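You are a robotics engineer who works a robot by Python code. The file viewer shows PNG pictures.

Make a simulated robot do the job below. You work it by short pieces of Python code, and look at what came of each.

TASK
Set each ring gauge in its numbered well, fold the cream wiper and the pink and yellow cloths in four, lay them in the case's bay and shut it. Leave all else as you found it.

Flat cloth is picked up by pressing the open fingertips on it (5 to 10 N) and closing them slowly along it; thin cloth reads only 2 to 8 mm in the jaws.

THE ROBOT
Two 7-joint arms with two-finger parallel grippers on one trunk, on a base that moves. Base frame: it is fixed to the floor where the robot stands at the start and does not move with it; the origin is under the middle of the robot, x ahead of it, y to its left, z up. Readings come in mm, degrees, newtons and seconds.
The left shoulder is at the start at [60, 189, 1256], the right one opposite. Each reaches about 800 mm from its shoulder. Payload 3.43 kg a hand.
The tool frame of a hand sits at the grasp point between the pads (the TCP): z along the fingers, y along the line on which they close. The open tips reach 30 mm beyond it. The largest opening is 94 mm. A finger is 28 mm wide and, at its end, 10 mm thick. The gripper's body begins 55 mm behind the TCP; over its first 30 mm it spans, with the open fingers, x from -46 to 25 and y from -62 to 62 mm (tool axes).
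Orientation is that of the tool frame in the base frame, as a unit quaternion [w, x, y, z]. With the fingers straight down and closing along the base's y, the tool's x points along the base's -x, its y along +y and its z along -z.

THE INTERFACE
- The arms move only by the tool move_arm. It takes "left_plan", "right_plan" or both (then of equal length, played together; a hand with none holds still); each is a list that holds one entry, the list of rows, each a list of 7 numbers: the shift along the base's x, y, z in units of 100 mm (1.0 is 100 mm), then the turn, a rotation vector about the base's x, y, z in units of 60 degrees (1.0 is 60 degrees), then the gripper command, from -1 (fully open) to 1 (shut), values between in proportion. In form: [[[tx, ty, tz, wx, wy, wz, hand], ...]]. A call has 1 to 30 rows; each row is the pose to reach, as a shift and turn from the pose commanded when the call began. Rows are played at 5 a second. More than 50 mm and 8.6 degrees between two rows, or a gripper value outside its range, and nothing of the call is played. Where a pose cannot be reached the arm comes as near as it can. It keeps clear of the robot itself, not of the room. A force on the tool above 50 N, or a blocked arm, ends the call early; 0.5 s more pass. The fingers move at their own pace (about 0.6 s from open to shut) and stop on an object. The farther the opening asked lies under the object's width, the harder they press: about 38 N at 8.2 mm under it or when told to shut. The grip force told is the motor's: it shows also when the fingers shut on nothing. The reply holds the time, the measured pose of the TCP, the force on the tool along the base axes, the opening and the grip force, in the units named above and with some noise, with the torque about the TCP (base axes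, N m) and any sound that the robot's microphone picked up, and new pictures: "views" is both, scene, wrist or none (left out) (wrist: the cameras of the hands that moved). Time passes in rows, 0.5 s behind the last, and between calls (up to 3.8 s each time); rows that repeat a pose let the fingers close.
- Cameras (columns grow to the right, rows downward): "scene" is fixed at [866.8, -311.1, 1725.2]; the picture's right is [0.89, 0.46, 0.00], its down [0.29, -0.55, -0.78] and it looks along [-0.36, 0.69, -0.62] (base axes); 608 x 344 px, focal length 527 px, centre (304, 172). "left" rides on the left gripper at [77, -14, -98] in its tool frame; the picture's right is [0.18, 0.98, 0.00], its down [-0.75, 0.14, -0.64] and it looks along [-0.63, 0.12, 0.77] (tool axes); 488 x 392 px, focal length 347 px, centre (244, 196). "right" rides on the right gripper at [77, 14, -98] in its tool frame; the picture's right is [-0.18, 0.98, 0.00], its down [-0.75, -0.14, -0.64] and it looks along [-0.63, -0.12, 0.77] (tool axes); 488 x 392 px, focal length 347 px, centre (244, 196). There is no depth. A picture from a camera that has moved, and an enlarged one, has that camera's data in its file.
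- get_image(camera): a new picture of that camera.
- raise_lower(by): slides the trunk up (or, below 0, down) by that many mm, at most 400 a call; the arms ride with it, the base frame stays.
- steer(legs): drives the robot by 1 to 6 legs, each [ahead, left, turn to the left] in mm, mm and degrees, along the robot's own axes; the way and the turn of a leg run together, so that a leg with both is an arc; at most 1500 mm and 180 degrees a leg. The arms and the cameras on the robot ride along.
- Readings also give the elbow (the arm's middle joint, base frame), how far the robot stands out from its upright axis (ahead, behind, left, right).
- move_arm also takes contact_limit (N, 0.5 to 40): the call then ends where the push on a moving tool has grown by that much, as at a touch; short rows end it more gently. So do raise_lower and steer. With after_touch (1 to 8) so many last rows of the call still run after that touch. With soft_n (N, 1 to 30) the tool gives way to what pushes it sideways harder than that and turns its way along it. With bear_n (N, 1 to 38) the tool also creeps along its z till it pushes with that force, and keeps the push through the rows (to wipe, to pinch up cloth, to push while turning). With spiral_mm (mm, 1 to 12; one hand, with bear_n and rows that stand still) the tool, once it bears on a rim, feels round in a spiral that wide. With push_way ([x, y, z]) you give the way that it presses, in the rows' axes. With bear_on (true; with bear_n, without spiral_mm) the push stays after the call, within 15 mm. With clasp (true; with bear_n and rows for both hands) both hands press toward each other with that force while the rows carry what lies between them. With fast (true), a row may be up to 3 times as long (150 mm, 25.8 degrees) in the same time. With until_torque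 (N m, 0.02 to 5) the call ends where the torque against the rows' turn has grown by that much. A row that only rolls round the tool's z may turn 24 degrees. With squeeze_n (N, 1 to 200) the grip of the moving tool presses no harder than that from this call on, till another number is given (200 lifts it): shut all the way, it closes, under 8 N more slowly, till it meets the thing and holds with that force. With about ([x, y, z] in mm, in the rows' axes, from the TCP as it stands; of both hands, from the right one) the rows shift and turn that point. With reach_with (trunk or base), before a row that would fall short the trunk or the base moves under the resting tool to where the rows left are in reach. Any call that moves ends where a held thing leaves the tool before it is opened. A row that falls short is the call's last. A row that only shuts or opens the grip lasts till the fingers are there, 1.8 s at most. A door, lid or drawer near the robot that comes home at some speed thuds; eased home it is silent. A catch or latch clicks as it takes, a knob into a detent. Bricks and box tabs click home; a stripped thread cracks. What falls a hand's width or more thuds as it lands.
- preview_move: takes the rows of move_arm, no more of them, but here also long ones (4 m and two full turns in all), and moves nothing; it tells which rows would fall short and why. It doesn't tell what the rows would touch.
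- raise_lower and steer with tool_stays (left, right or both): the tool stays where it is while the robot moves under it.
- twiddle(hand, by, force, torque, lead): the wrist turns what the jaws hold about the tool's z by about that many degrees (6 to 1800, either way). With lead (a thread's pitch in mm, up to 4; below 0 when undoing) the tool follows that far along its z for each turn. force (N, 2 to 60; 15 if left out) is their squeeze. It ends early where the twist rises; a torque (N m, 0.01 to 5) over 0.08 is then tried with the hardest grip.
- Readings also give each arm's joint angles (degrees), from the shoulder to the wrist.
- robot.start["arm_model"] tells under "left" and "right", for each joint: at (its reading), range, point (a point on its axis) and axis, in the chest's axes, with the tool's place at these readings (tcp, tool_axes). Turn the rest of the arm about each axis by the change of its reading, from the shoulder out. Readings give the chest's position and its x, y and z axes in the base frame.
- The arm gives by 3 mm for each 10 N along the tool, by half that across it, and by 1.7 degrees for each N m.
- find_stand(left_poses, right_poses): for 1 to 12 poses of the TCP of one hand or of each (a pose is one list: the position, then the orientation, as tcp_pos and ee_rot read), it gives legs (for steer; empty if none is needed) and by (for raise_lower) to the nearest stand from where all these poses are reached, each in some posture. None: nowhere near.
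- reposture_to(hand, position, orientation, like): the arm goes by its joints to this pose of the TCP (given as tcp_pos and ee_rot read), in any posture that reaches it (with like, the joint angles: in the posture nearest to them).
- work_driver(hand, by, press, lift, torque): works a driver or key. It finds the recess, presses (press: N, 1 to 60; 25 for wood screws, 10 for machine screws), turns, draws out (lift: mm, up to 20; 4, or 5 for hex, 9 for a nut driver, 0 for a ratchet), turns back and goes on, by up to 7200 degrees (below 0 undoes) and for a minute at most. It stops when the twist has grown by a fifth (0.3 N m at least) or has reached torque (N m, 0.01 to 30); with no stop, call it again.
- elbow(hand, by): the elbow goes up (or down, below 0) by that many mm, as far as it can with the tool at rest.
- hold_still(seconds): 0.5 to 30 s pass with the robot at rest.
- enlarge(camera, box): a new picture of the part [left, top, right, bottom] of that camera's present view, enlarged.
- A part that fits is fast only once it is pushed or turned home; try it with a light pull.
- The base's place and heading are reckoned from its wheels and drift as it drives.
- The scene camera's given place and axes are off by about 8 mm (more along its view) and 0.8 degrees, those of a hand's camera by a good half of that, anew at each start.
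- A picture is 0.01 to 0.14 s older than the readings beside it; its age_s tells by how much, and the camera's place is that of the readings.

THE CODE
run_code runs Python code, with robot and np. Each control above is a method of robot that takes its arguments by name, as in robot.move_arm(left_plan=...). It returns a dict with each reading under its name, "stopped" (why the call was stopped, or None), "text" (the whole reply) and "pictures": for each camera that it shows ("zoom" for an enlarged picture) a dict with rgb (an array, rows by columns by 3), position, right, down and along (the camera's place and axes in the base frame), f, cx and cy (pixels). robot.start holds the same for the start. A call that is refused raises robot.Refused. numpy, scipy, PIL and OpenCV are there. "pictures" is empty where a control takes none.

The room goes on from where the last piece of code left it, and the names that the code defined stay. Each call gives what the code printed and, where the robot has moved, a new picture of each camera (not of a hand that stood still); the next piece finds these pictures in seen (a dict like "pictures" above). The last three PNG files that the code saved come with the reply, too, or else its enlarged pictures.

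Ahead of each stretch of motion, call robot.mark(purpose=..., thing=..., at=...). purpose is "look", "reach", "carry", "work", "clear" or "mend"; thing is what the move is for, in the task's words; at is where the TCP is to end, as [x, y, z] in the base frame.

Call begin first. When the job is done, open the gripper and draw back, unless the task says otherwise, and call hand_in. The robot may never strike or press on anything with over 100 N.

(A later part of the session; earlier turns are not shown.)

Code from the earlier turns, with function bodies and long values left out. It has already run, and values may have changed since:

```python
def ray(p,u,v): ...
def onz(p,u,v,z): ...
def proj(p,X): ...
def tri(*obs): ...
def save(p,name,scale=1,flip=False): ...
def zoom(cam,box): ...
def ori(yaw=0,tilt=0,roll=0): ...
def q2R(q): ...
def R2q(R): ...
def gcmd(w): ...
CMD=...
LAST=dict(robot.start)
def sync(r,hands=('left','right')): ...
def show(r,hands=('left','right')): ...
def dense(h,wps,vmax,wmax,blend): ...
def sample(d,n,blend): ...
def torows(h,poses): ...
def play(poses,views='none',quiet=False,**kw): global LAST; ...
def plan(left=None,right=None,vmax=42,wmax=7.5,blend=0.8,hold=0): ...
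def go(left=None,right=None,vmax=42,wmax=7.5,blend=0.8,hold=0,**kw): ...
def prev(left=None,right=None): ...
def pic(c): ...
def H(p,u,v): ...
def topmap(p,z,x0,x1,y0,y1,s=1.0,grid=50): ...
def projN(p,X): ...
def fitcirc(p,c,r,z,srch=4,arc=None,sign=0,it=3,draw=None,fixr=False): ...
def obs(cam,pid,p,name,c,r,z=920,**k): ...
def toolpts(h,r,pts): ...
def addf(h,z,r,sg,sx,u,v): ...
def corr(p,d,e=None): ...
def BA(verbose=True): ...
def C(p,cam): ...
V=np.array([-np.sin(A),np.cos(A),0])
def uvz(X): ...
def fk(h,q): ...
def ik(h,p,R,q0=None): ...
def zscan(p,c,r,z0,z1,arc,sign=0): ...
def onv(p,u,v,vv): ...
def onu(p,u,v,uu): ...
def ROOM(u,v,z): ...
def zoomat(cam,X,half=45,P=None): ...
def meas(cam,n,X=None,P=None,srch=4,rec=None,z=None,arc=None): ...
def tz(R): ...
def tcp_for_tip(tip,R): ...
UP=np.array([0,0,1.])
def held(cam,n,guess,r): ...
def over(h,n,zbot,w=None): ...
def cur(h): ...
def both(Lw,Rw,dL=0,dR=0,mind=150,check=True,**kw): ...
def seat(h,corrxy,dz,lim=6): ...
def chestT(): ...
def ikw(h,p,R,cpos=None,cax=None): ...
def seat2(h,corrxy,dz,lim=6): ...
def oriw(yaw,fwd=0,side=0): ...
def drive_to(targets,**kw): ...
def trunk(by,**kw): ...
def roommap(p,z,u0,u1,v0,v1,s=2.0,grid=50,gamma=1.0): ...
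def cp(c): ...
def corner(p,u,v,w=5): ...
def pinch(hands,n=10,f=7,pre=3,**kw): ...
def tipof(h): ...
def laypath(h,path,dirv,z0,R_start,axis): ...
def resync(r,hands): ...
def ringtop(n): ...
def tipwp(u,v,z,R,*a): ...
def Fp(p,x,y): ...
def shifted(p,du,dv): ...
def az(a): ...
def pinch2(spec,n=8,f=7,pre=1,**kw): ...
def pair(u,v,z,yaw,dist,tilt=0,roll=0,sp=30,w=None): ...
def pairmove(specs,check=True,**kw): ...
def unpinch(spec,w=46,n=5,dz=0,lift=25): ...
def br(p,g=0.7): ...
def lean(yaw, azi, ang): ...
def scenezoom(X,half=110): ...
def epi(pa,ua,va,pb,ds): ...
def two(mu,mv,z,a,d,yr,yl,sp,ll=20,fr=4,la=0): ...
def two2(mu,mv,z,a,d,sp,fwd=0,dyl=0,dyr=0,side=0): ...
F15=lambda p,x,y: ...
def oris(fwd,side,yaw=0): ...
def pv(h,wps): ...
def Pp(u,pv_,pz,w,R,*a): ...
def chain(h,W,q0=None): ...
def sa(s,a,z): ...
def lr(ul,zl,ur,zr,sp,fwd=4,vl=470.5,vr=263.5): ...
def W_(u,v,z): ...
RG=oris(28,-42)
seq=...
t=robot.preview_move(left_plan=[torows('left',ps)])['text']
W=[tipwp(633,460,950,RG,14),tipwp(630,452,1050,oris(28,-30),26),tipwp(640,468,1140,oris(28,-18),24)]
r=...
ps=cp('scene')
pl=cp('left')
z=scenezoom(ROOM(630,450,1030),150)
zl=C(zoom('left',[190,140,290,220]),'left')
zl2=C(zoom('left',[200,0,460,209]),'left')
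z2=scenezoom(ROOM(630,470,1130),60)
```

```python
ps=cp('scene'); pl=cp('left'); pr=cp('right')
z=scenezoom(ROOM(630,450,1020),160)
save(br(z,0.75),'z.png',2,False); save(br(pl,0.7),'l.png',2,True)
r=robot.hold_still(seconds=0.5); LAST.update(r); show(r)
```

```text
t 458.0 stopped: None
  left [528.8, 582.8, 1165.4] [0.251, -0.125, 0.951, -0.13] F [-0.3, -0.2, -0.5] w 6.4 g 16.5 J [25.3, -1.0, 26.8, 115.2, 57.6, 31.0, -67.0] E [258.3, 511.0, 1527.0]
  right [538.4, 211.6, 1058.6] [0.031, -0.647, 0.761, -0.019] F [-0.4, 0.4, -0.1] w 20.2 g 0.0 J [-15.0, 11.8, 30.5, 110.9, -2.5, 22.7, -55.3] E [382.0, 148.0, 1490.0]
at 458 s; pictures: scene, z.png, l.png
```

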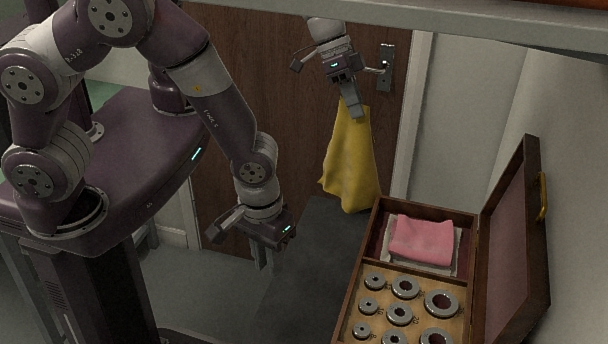

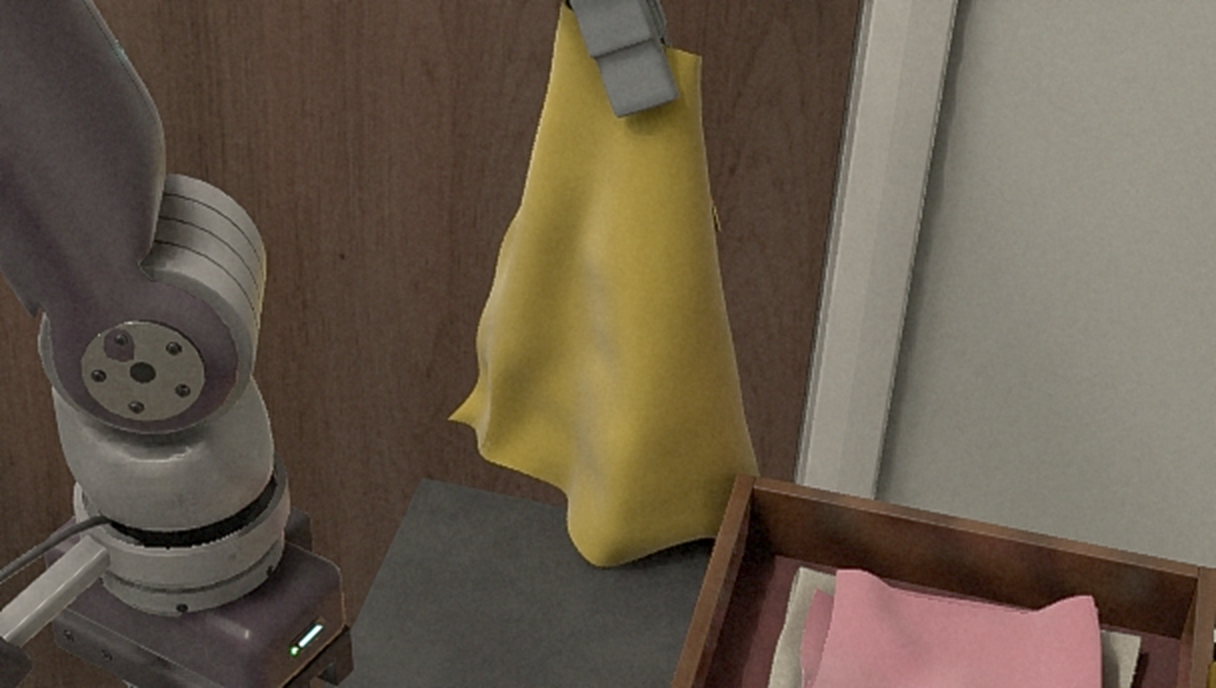

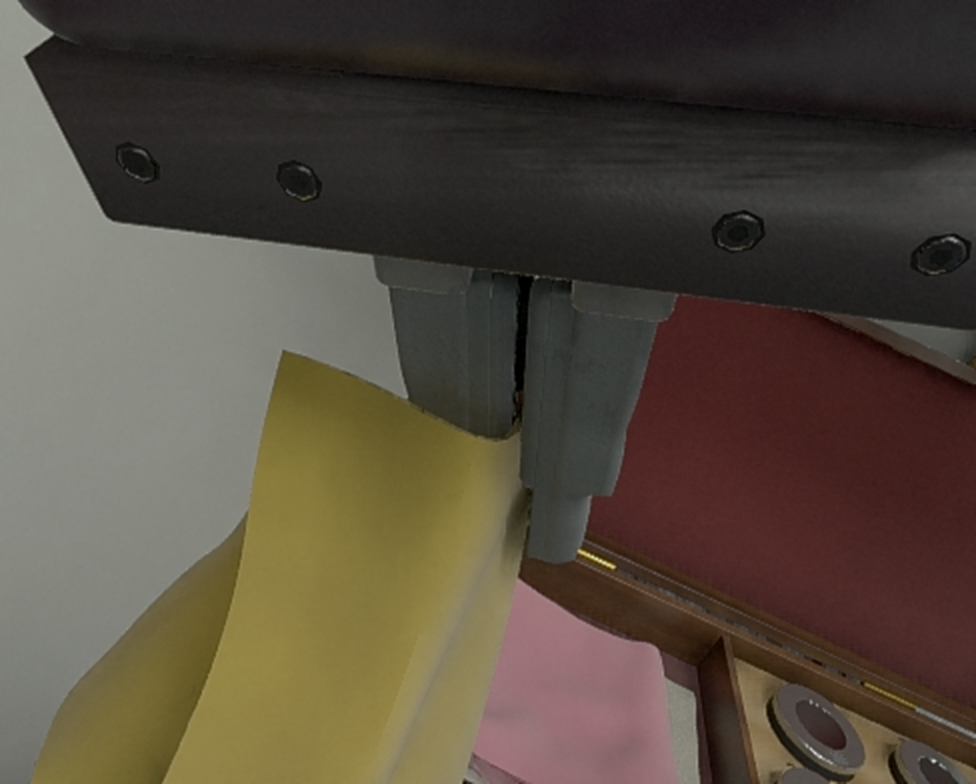

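```python
W=[tipwp(640,530,1130,oris(28,-16),22),tipwp(642,538,1085,oris(28,-14),18),tipwp(644,455,1040,oris(24,-12),20),tipwp(645,340,1005,oris(20,-10),20),tipwp(645,262,975,oris(18,-8),16)]
for o in chain('left',W): print(o)
RR=oriw(70,4,0)
Rw=[(tcp_for_tip(ROOM(560,10,1040),RR),RR,20,20)]
robot.mark(purpose='mend',thing='yellow cloth',at=[float(x) for x in W[-1][0]])
r=both(W,Rw,mind=150,views='none')
ps=cp('scene'); pl=cp('left')
z=scenezoom(ROOM(620,380,930),120)
save(br(z,0.75),'z.png',2,False); save(br(pl,0.7),'l.png',2,True)
```

```text
([34, 4, 27, 110, 54, 34, -73], np.float64(0.0))
([34, 6, 35, 106, 63, 29, -84], np.float64(0.0))
([18, 4, 44, 106, 74, 18, -84], np.float64(0.0))
([-5, 9, 45, 103, 84, 7, -74], np.float64(0.0))
([-19, 22, 37, 101, 90, 1, -67], np.float64(0.0))
gap [383, 420, 459, 490, 512, 529, 523, 506, 489, 471, 454, 435, 416, 398, 379, 361, 343, 328, 314, 299, 285, 272, 267]
t 463.5 stopped: None
  left [576.4, 376.5, 1004.1] [0.16, -0.098, 0.981, -0.054] F [-0.3, 0.1, -0.2] w 6.2 g 16.8 J [-19.3, 22.3, 36.0, 102.1, 85.4, 0.5, -62.7] E [386.2, 415.9, 1441.1]
  right [547.0, 110.6, 1068.7] [0.031, -0.647, 0.761, -0.019] F [-0.4, -0.1, -0.1] w 20.2 g 0.0 J [3.3, 8.1, 30.5, 114.7, 0.8, 22.5, -76.6] E [378.1, 95.9, 1499.9]
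  > left joints allow a turn about the tool's z of: [190.0, -310.0]
  > right joints allow a turn about the tool's z of: [250.0, -90.0]
at 464 s; pictures: scene, right, left, z.png, l.png
```

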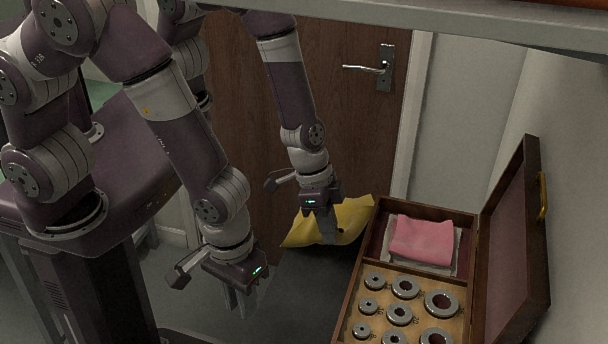

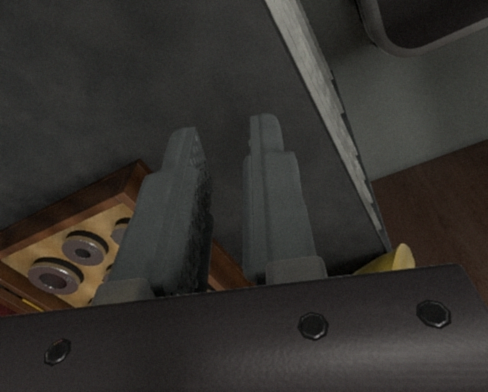

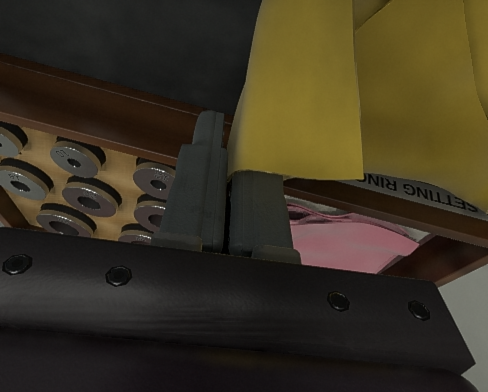

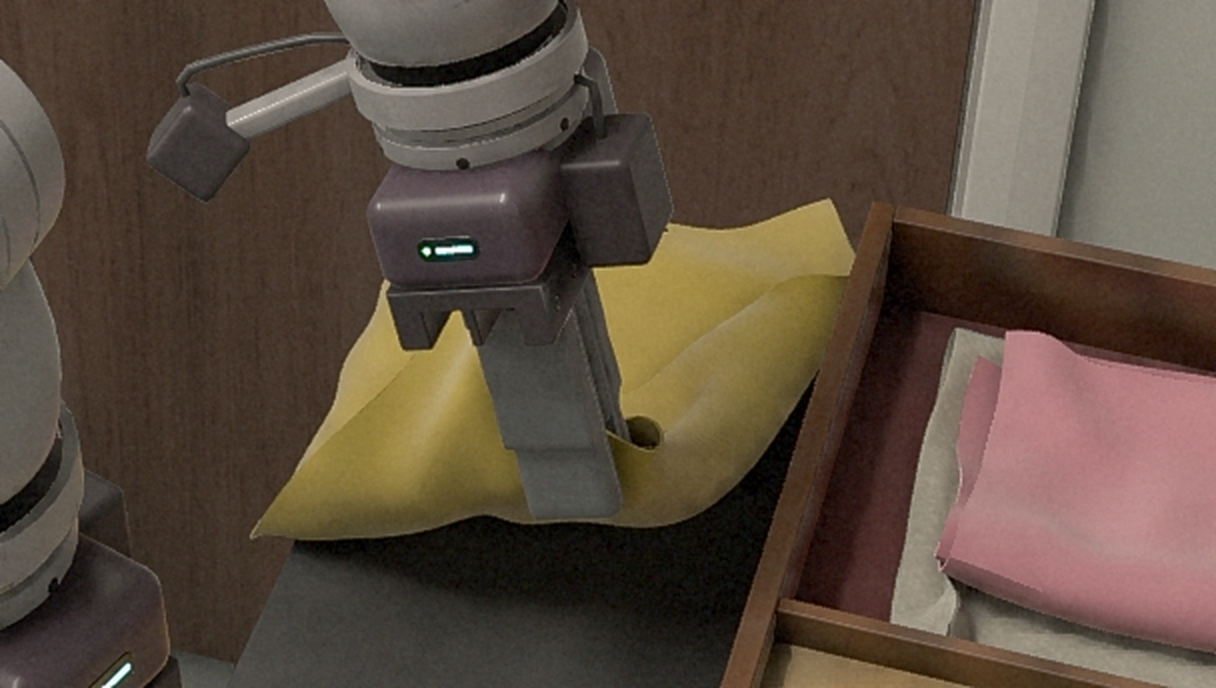

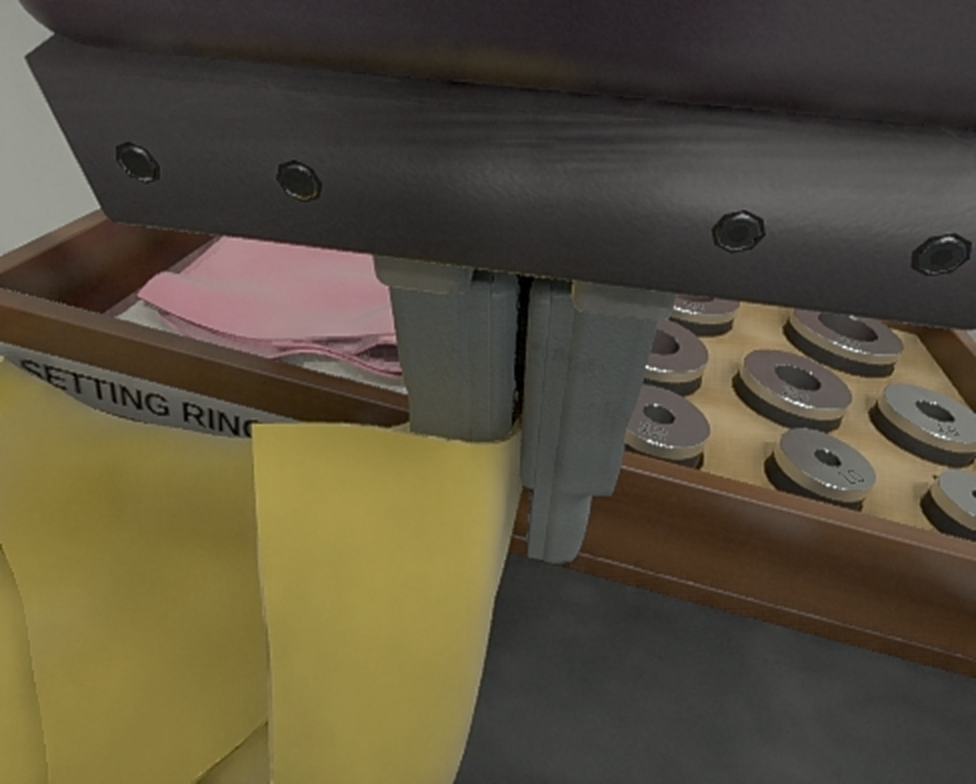

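```python
z2=scenezoom(ROOM(630,330,950),75); save(br(z2,0.7),'z2.png',2,False)
zl=C(zoom('left',[250,0,488,191]),'left'); save(br(zl,0.7),'zl.png',2,True)
save(roommap(z,903,480,740,230,520,3.0,25,0.7),'m3.png',1,False)
print(uvz(pl['position']))
```

```text
[ 527.98  267.31 1076.97]
at 468 s; pictures: z2.png, zl.png, m3.png
```

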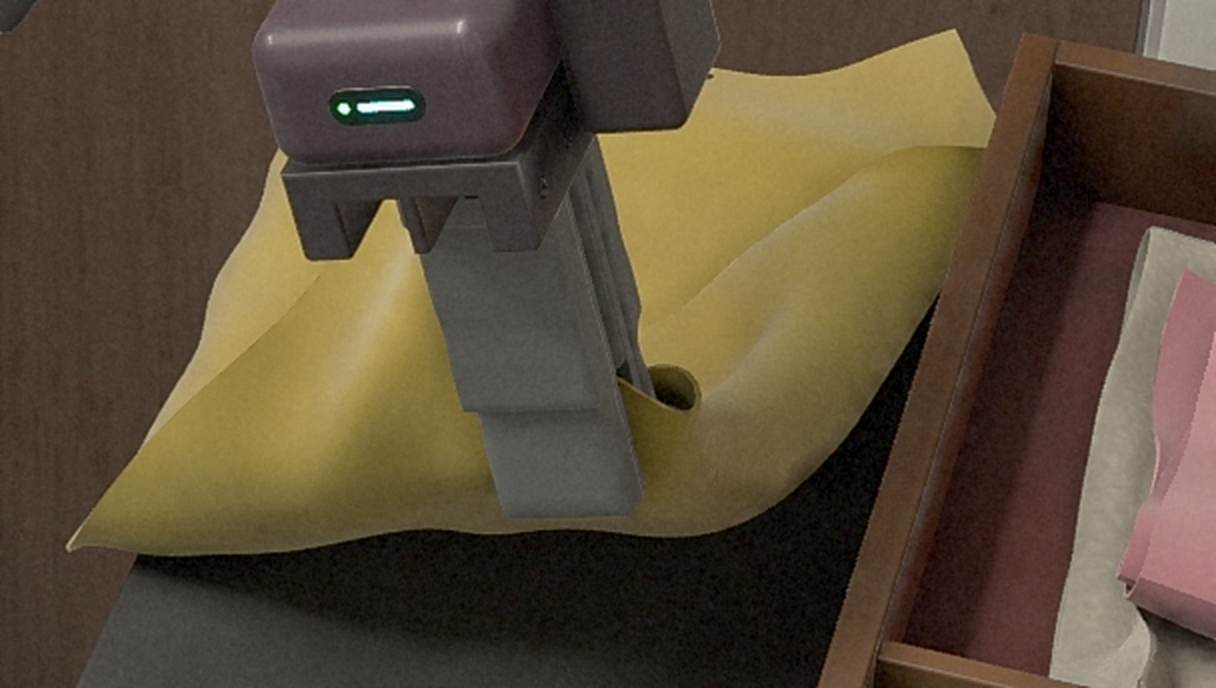

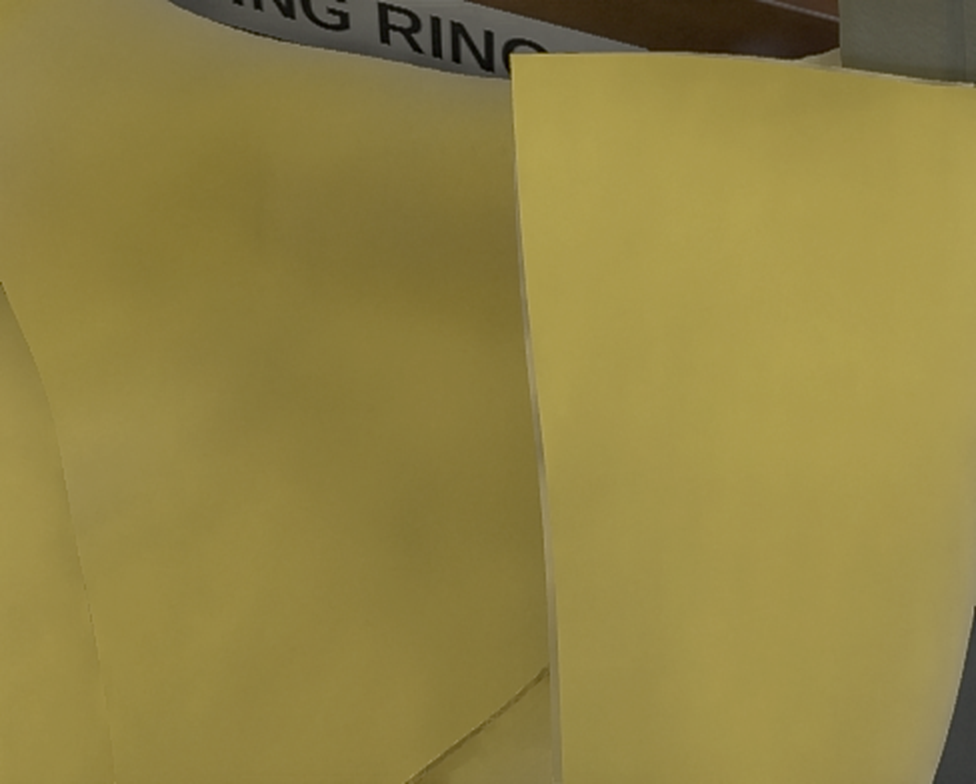

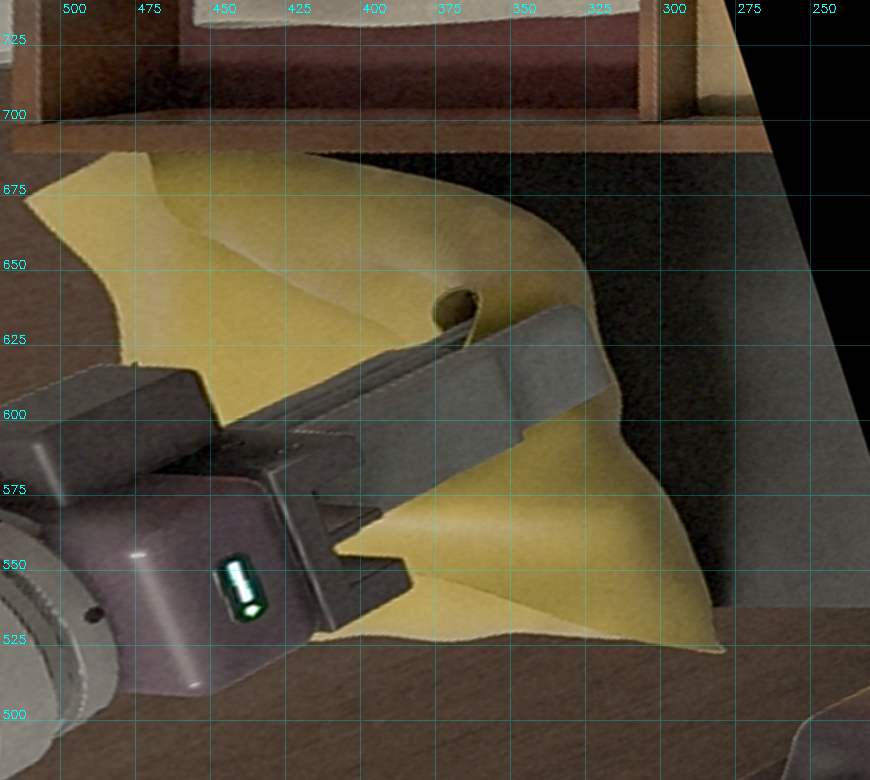

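```python
Ra=oris(8,4); Rb=oris(8,20)
W=[tipwp(640,222,950,Ra,16),tipwp(634,200,922,Rb,12)]
for o in chain('left',W): print(o)
prev(W,None)
robot.mark(purpose='mend',thing='yellow cloth',at=[float(x) for x in W[-1][0]])
r=go(left=W)
p,R,_=cur('left')
rows=[(p+UP*2,R,16),(p+UP*4-V*8,R,34),(p+UP*5-V*24,R,40),(p+UP*10-V*44,R,40),(p+UP*40-V*50,R,40)]
r=play({'left':rows},squeeze_n=200)
ps=cp('scene'); pl=cp('left'); pr=cp('right')
z=scenezoom(ROOM(610,310,915),130)
save(br(z,0.75),'z.png',2,False); save(br(pl,0.7),'l.png',1.5,True); save(br(pr,0.7),'r.png',1.5,True)
```

```text
([-29, 41, 18, 95, 160, -22, -131], np.float64(0.0))
([-38, 54, 15, 81, 148, -41, -114], np.float64(0.0))
every row is in reach
t 473.1 stopped: None
  left [584.3, 301.7, 950.3] [0.055, -0.076, 0.98, 0.176] F [0.6, 0.4, 0.3] w 6.4 g 16.8 J [-38.4, 45.0, 31.6, 70.6, 149.8, -43.5, -116.8] E [413.9, 319.0, 1351.0]
  > left joints allow a turn about the tool's z of: [230.0, -110.0]
!!  left off by 33.9
t 475.0 stopped: None
  left [591.9, 264.3, 958.3] [0.054, -0.076, 0.98, 0.176] F [0.4, 0.5, 0.1] w 40.5 g 0.0 J [-41.8, 49.4, 27.2, 65.4, 153.4, -49.1, -117.9] E [412.0, 299.8, 1342.0]
  > left hand out of reach, approached as far as the arm can: row 4 (row 4: the arm would meet the other arm; short by 8.0 mm and 0.0 degrees)
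  > left joints allow a turn about the tool's z of: [50.0, -290.0]
at 475 s; pictures: scene, left, z.png, l.png, r.png
```

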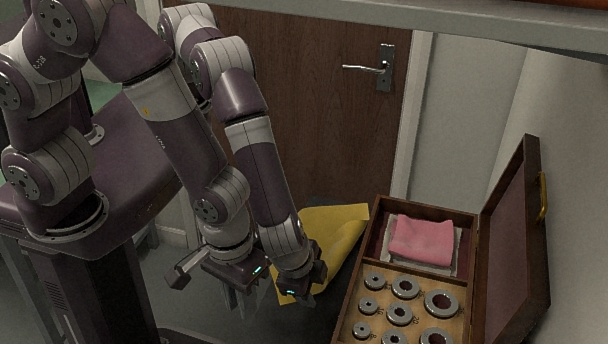

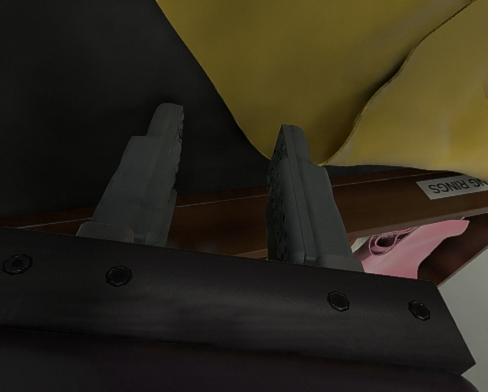

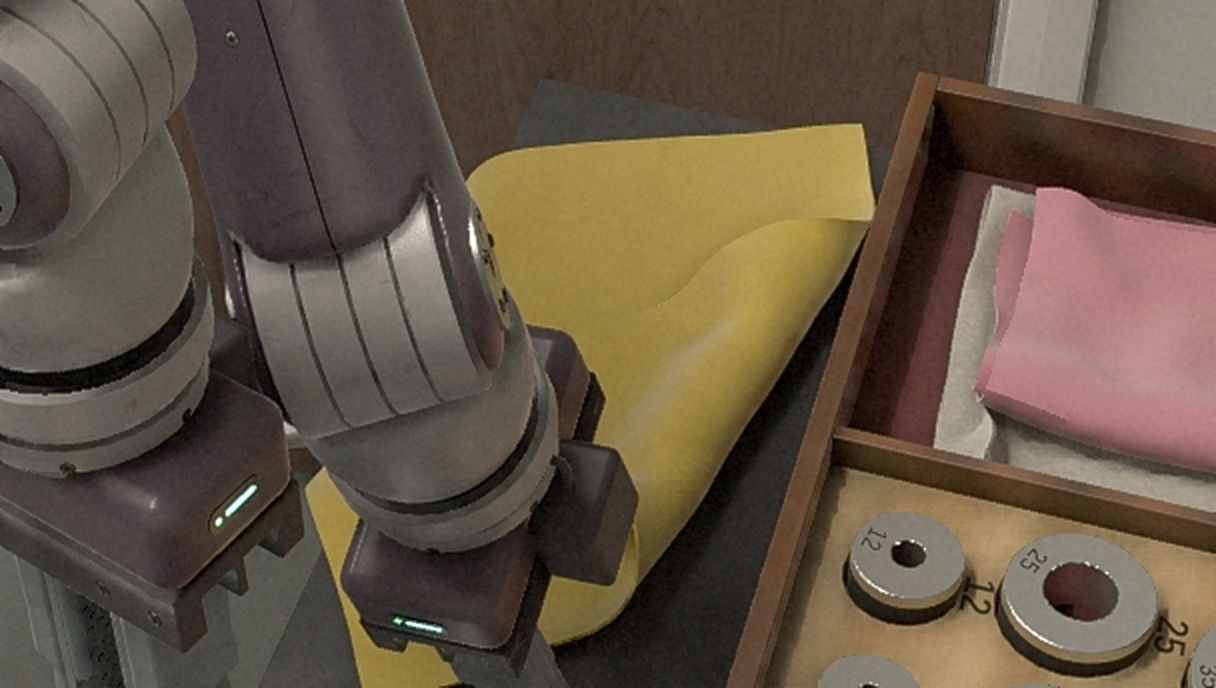

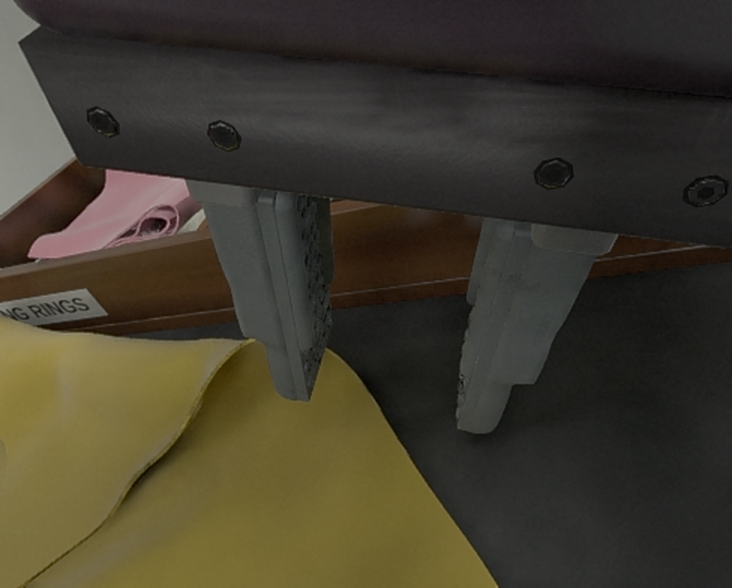

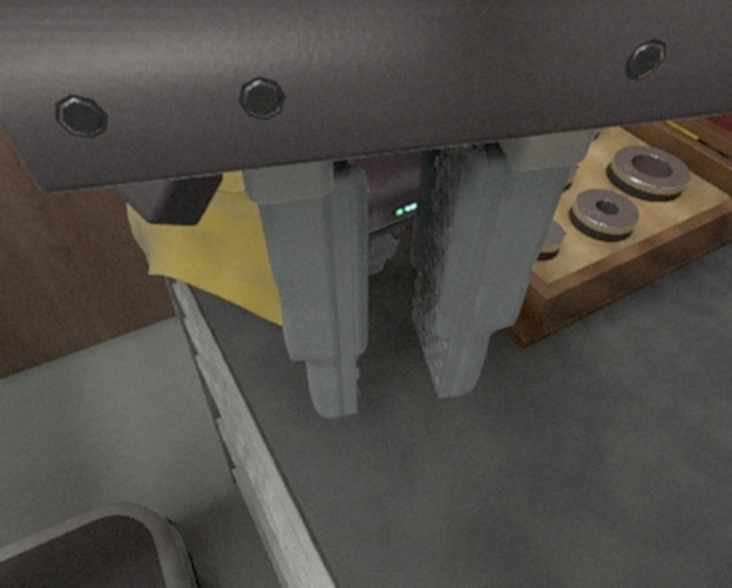

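```python
sync(LAST,['left']); CMD['left']['w']=40
print(uvz(tipof('left')))
W=[tipwp(640,215,975,oris(10,4),24),tipwp(645,275,1005,oris(21,-9),20),tipwp(640,330,1030,oris(12,-10,-20),24),tipwp(605,430,1065,oriw(-80,2,0),30)]
for o in chain('left',W): print(o)
ps_=plan(left=W)['left']; print(len(ps_), robot.preview_move(left_plan=[torows('left',ps_[:30])])['text'])
```

```text
[634.42 161.99 930.33]
([-30, 29, 34, 86, 160, -26, -131], np.float64(0.0))
([-17, 18, 32, 110, 152, 3, -131], np.float64(0.0))
([-3, 29, 7, 117, 37, 21, -48], np.float64(0.0))
([5, 22, 5, 120, 0, 31, -83], np.float64(0.0))
20 every row is in reach
at 475 s; pictures: scene
```

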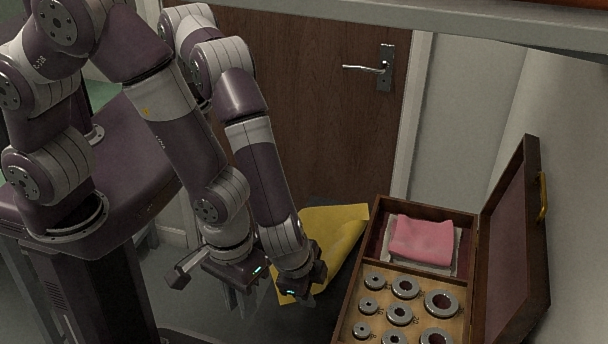

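```python
robot.mark(purpose='clear',thing='yellow cloth',at=[float(x) for x in W[-1][0]])
r=go(left=W)
ps=cp('scene'); pl=cp('left'); pr=cp('right')
z=scenezoom(ROOM(600,310,905),135)
save(br(z,0.75),'z.png',2,False); save(br(pl,0.7),'l.png',2,True)
save(roommap(z,902,460,720,110,520,2.6,25,0.7),'m3.png',1,False)
```

```text
t 480.9 stopped: None
  left [515.7, 532.8, 1095.1] [0.012, 0.57, 0.821, 0.013] F [0.1, 0.2, 0.2] w 40.5 g 0.1 J [4.4, 31.6, -13.0, 129.8, -0.1, 29.6, -82.0] E [339.9, 492.9, 1513.0]
  > left joints allow a turn about the tool's z of: [90.0, -250.0]
at 481 s; pictures: scene, left, z.png, l.png, m3.png
```

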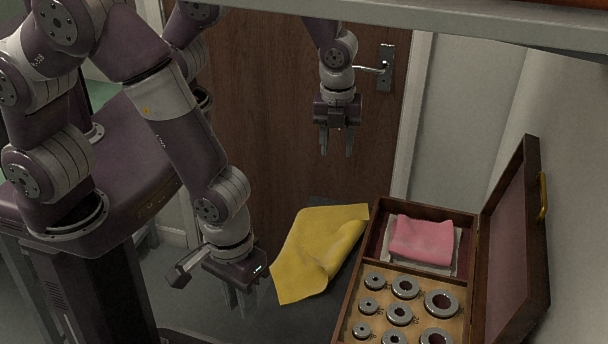

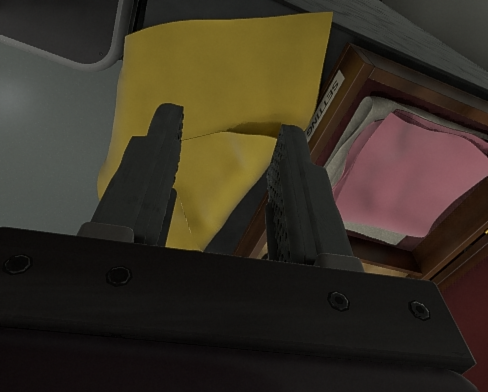

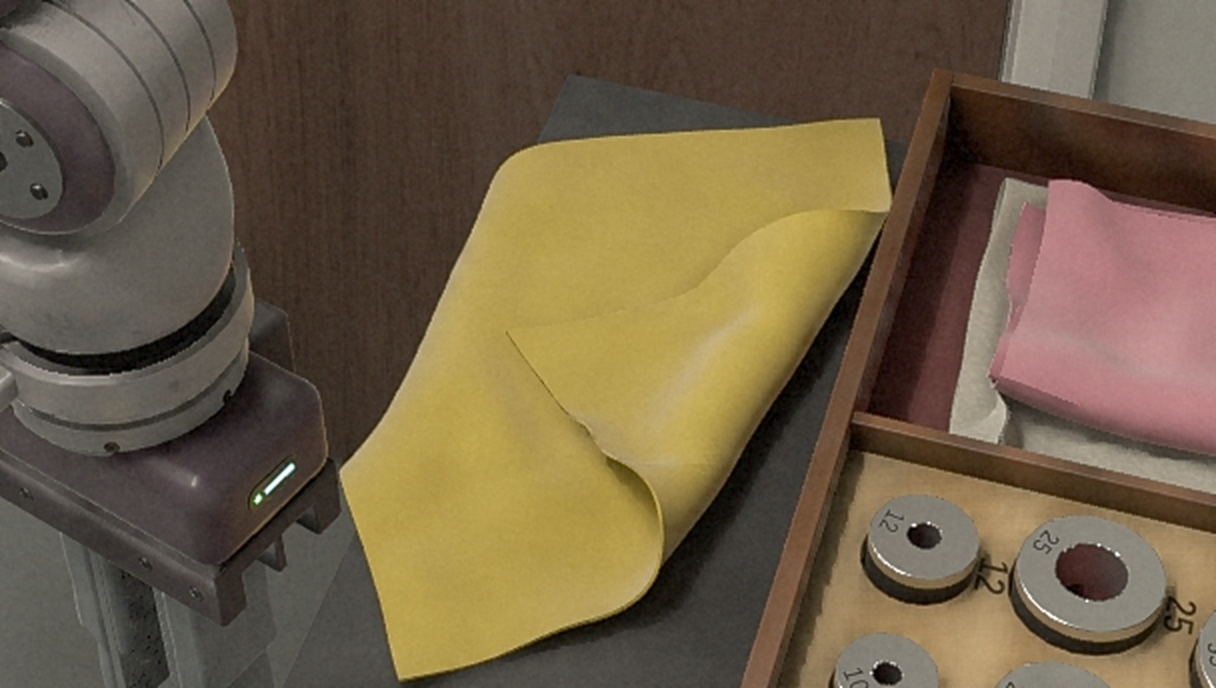

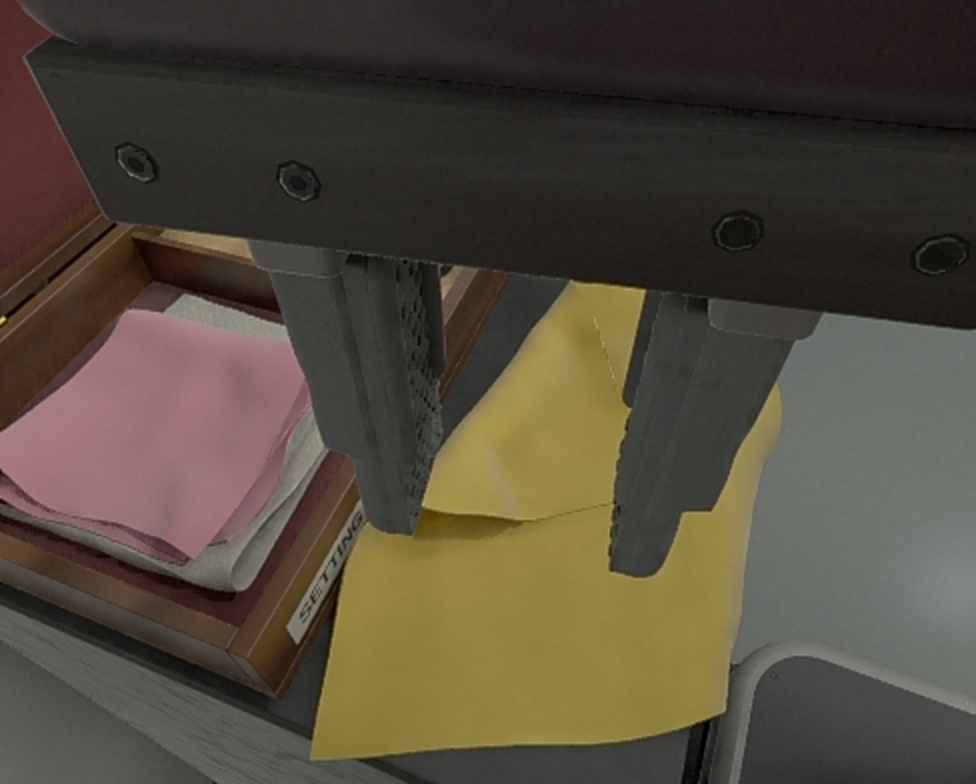

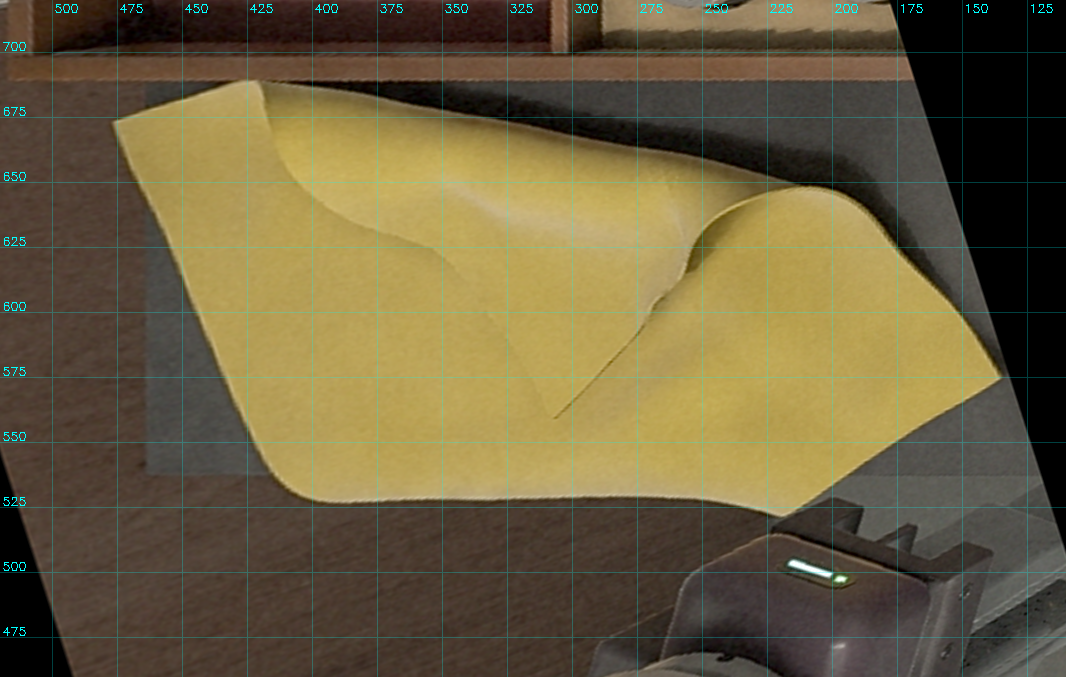

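```python
RR=oriw(127,0,0)
Rw=[(tcp_for_tip(ROOM(580,130,985),oriw(112,0,0)),oriw(112,0,0),34,34),(tcp_for_tip(ROOM(585,163,935),RR),RR,34,20)]
prev(None,Rw)
robot.mark(purpose='mend',thing='yellow cloth',at=[float(x) for x in ROOM(585,166,934)])
r=go(right=Rw)
pr=cp('right')
save(br(pr,0.8),'r.png',2,True)
save(roommap(pr,902,520,660,110,250,6,10,0.7),'m.png',1,False)
```

```text
every row is in reach
t 484.1 stopped: None
  right [545.5, 266.9, 964.3] [-0.001, 0.933, -0.361, 0.0] F [-0.6, -0.2, 0.0] w 35.2 g 0.0 J [-22.1, 30.7, 33.3, 96.4, 0.1, 19.4, -107.5] E [437.0, 203.8, 1413.0]
  > right joints allow a turn about the tool's z of: [280.0, -60.0]
at 484 s; pictures: scene, right, r.png, m.png
```

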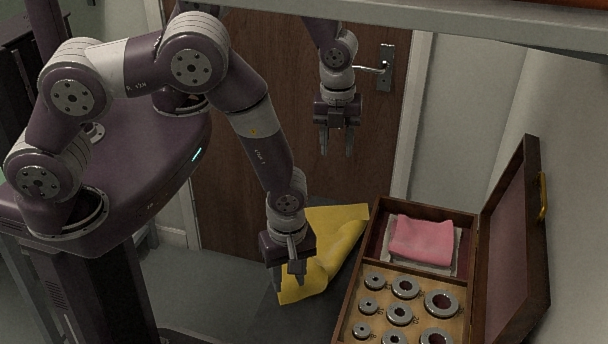

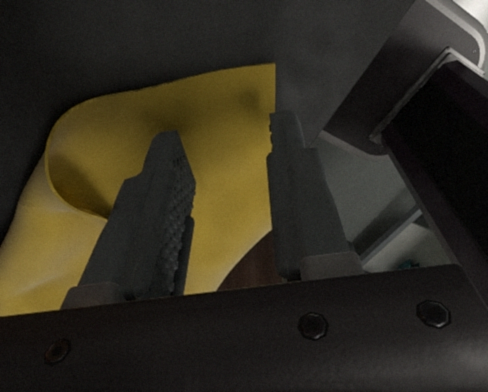

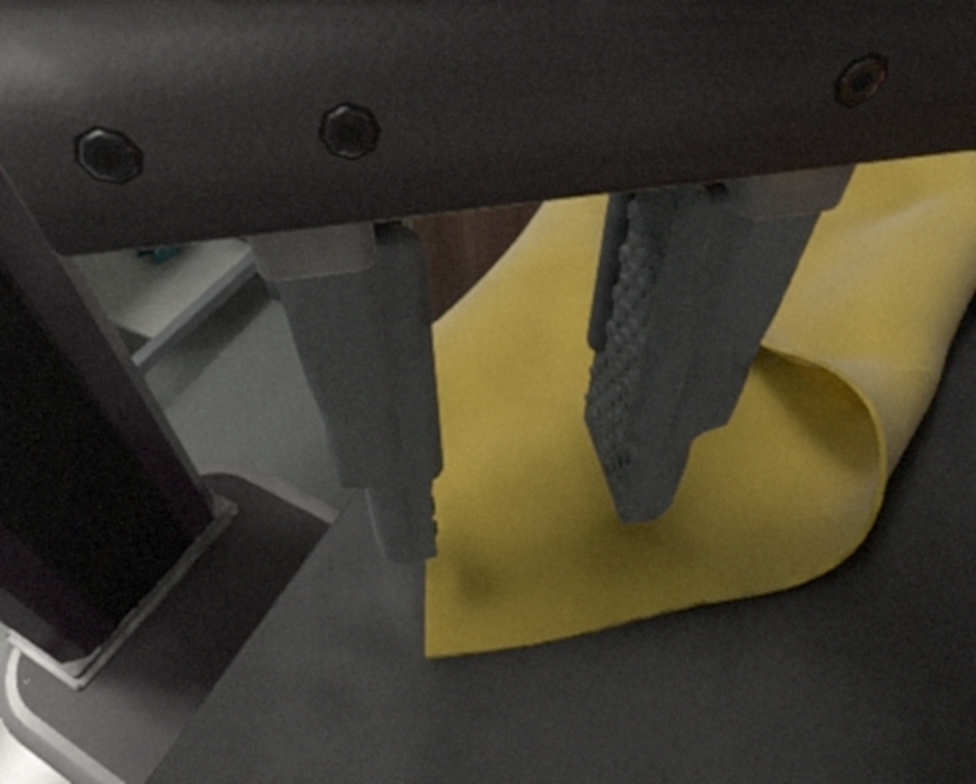

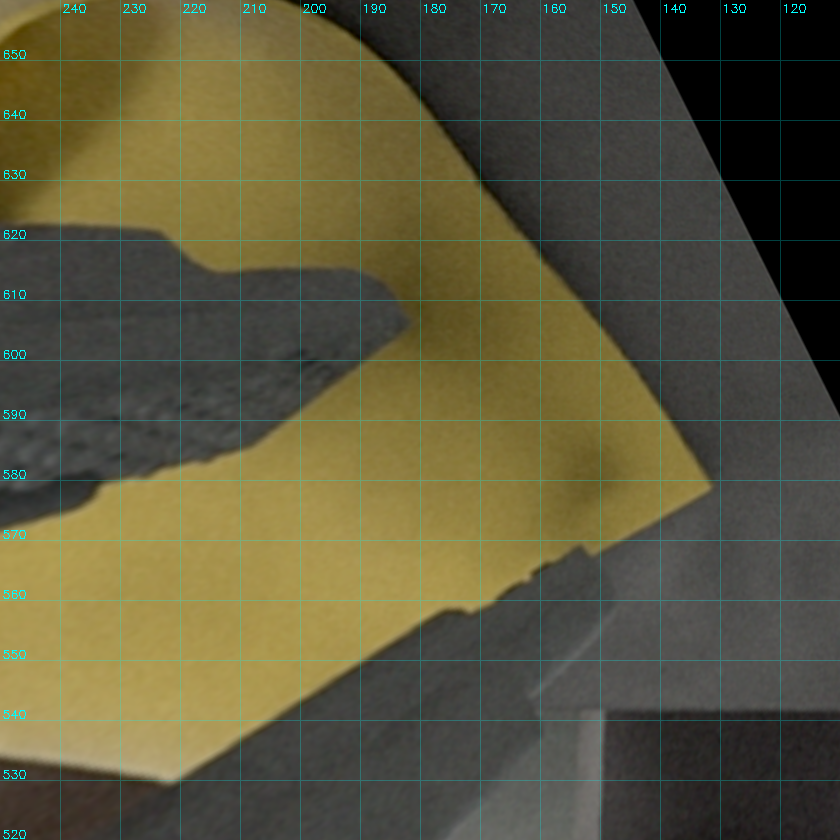

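```python
RR=oriw(126,0,0)
r=go(right=[(tcp_for_tip(ROOM(590.5,163.4,906),RR),RR,35,14)],quiet=True)
p,R,w=cur('right')
robot.mark(purpose='work',thing='yellow cloth',at=[float(x) for x in ROOM(590,163,932)])
r=play({'right':[(p,R,35)]*3},bear_n=8)
if r['right_ft_force'][2]>5:
    CMD['right']['w']=35
    r=pinch2({'right':az(36)*0.0},n=9,f=8,pre=0,squeeze_n=14)
z=zoom('right',[140,60,320,205])
save(br(z,0.6),'z.png',2,True)
```

```text
t 486.0 stopped: None
  right [551.1, 268.3, 934.2] [0.0, 0.93, -0.367, 0.001] F [-1.3, -0.9, 9.9] w 35.2 g 0.2 J [-21.8, 36.2, 34.1, 92.4, -0.1, 17.1, -106.8] E [451.0, 211.1, 1387.8]
  > right joints allow a turn about the tool's z of: [280.0, -60.0]
t 490.2 stopped: None
  right [551.2, 268.6, 934.2] [-0.001, 0.929, -0.37, 0.002] F [-1.1, -1.0, 10.4] w 2.2 g 16.3 J [-21.9, 36.1, 34.2, 92.5, -0.2, 16.9, -106.4] E [451.0, 211.1, 1387.8]
  > right joints allow a turn about the tool's z of: [280.0, -60.0]
at 490 s; pictures: scene, right, z.png
```

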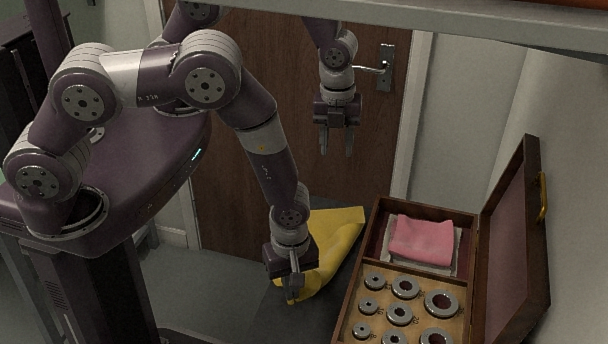

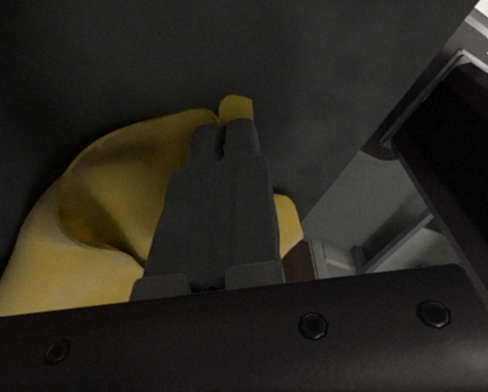

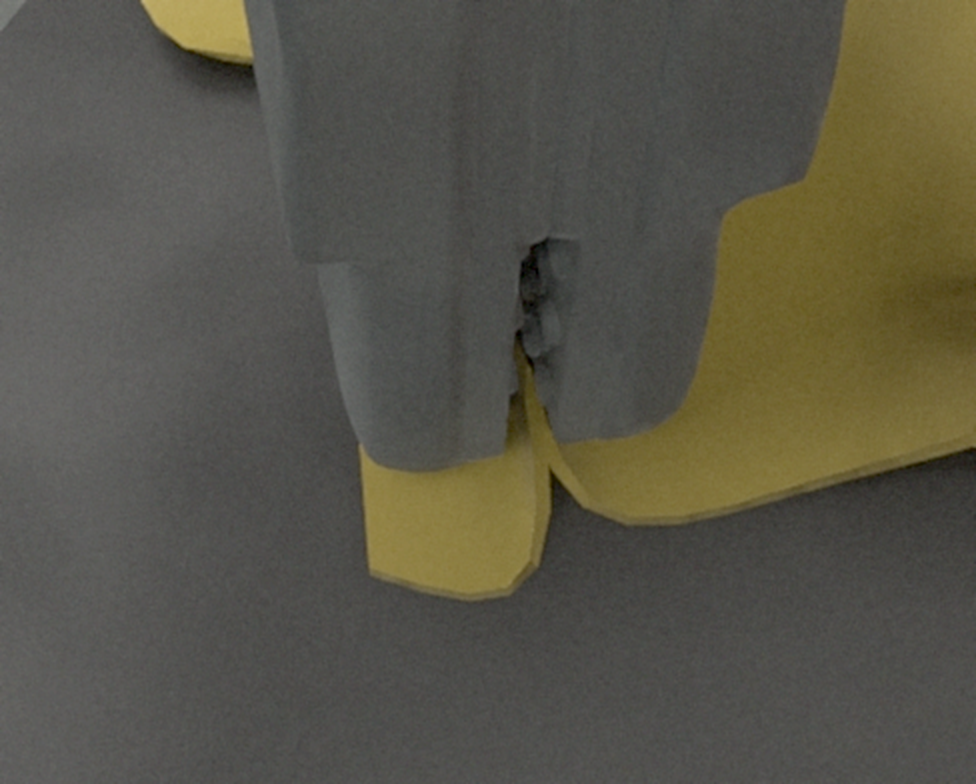

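```python
Rw=[tipwp(596,154,915,oriw(125,0,0),12),tipwp(692,0,925,oriw(122,4,0),24)]
RL=oriw(-60,0,0)
Lw=[(tcp_for_tip(ROOM(565,270,990),RL),RL,35,20)]
robot.mark(purpose='mend',thing='yellow cloth',at=[float(x) for x in Rw[-1][0]])
r=both(Lw,Rw,dL=1,mind=150,views='none'); resync(r,['right'])
ps=cp('scene'); pl=cp('left'); pr=cp('right')
z=scenezoom(ROOM(600,230,905),135)
save(br(z,0.75),'z.png',2,False); save(br(pl,0.7),'l.png',2,True)
save(roommap(pl,902,500,720,100,330,4,25,0.7),'m.png',1,False)
```

```text
gap [268, 271, 271, 274, 278, 283, 288, 294, 301, 307, 302, 297]
t 493.7 stopped: None
  left [506.2, 368.2, 1020.1] [-0.001, 0.419, 0.908, -0.001] F [0.1, 0.2, 0.4] w 34.3 g 0.1 J [-23.3, 40.3, -6.3, 127.5, 0.2, 18.6, -34.7] E [390.0, 400.2, 1472.0]
  right [678.2, 125.6, 951.2] [-0.02, 0.916, -0.4, 0.027] F [-0.5, 0.4, -0.2] w 2.2 g 16.5 J [2.9, 43.1, 27.3, 79.9, 1.2, 25.7, -128.6] E [498.8, 108.1, 1374.9]
  > left joints allow a turn about the tool's z of: [140.0, -200.0]
  > right joints allow a turn about the tool's z of: [300.0, -40.0]
at 494 s; pictures: scene, right, left, z.png, l.png, m.png
```

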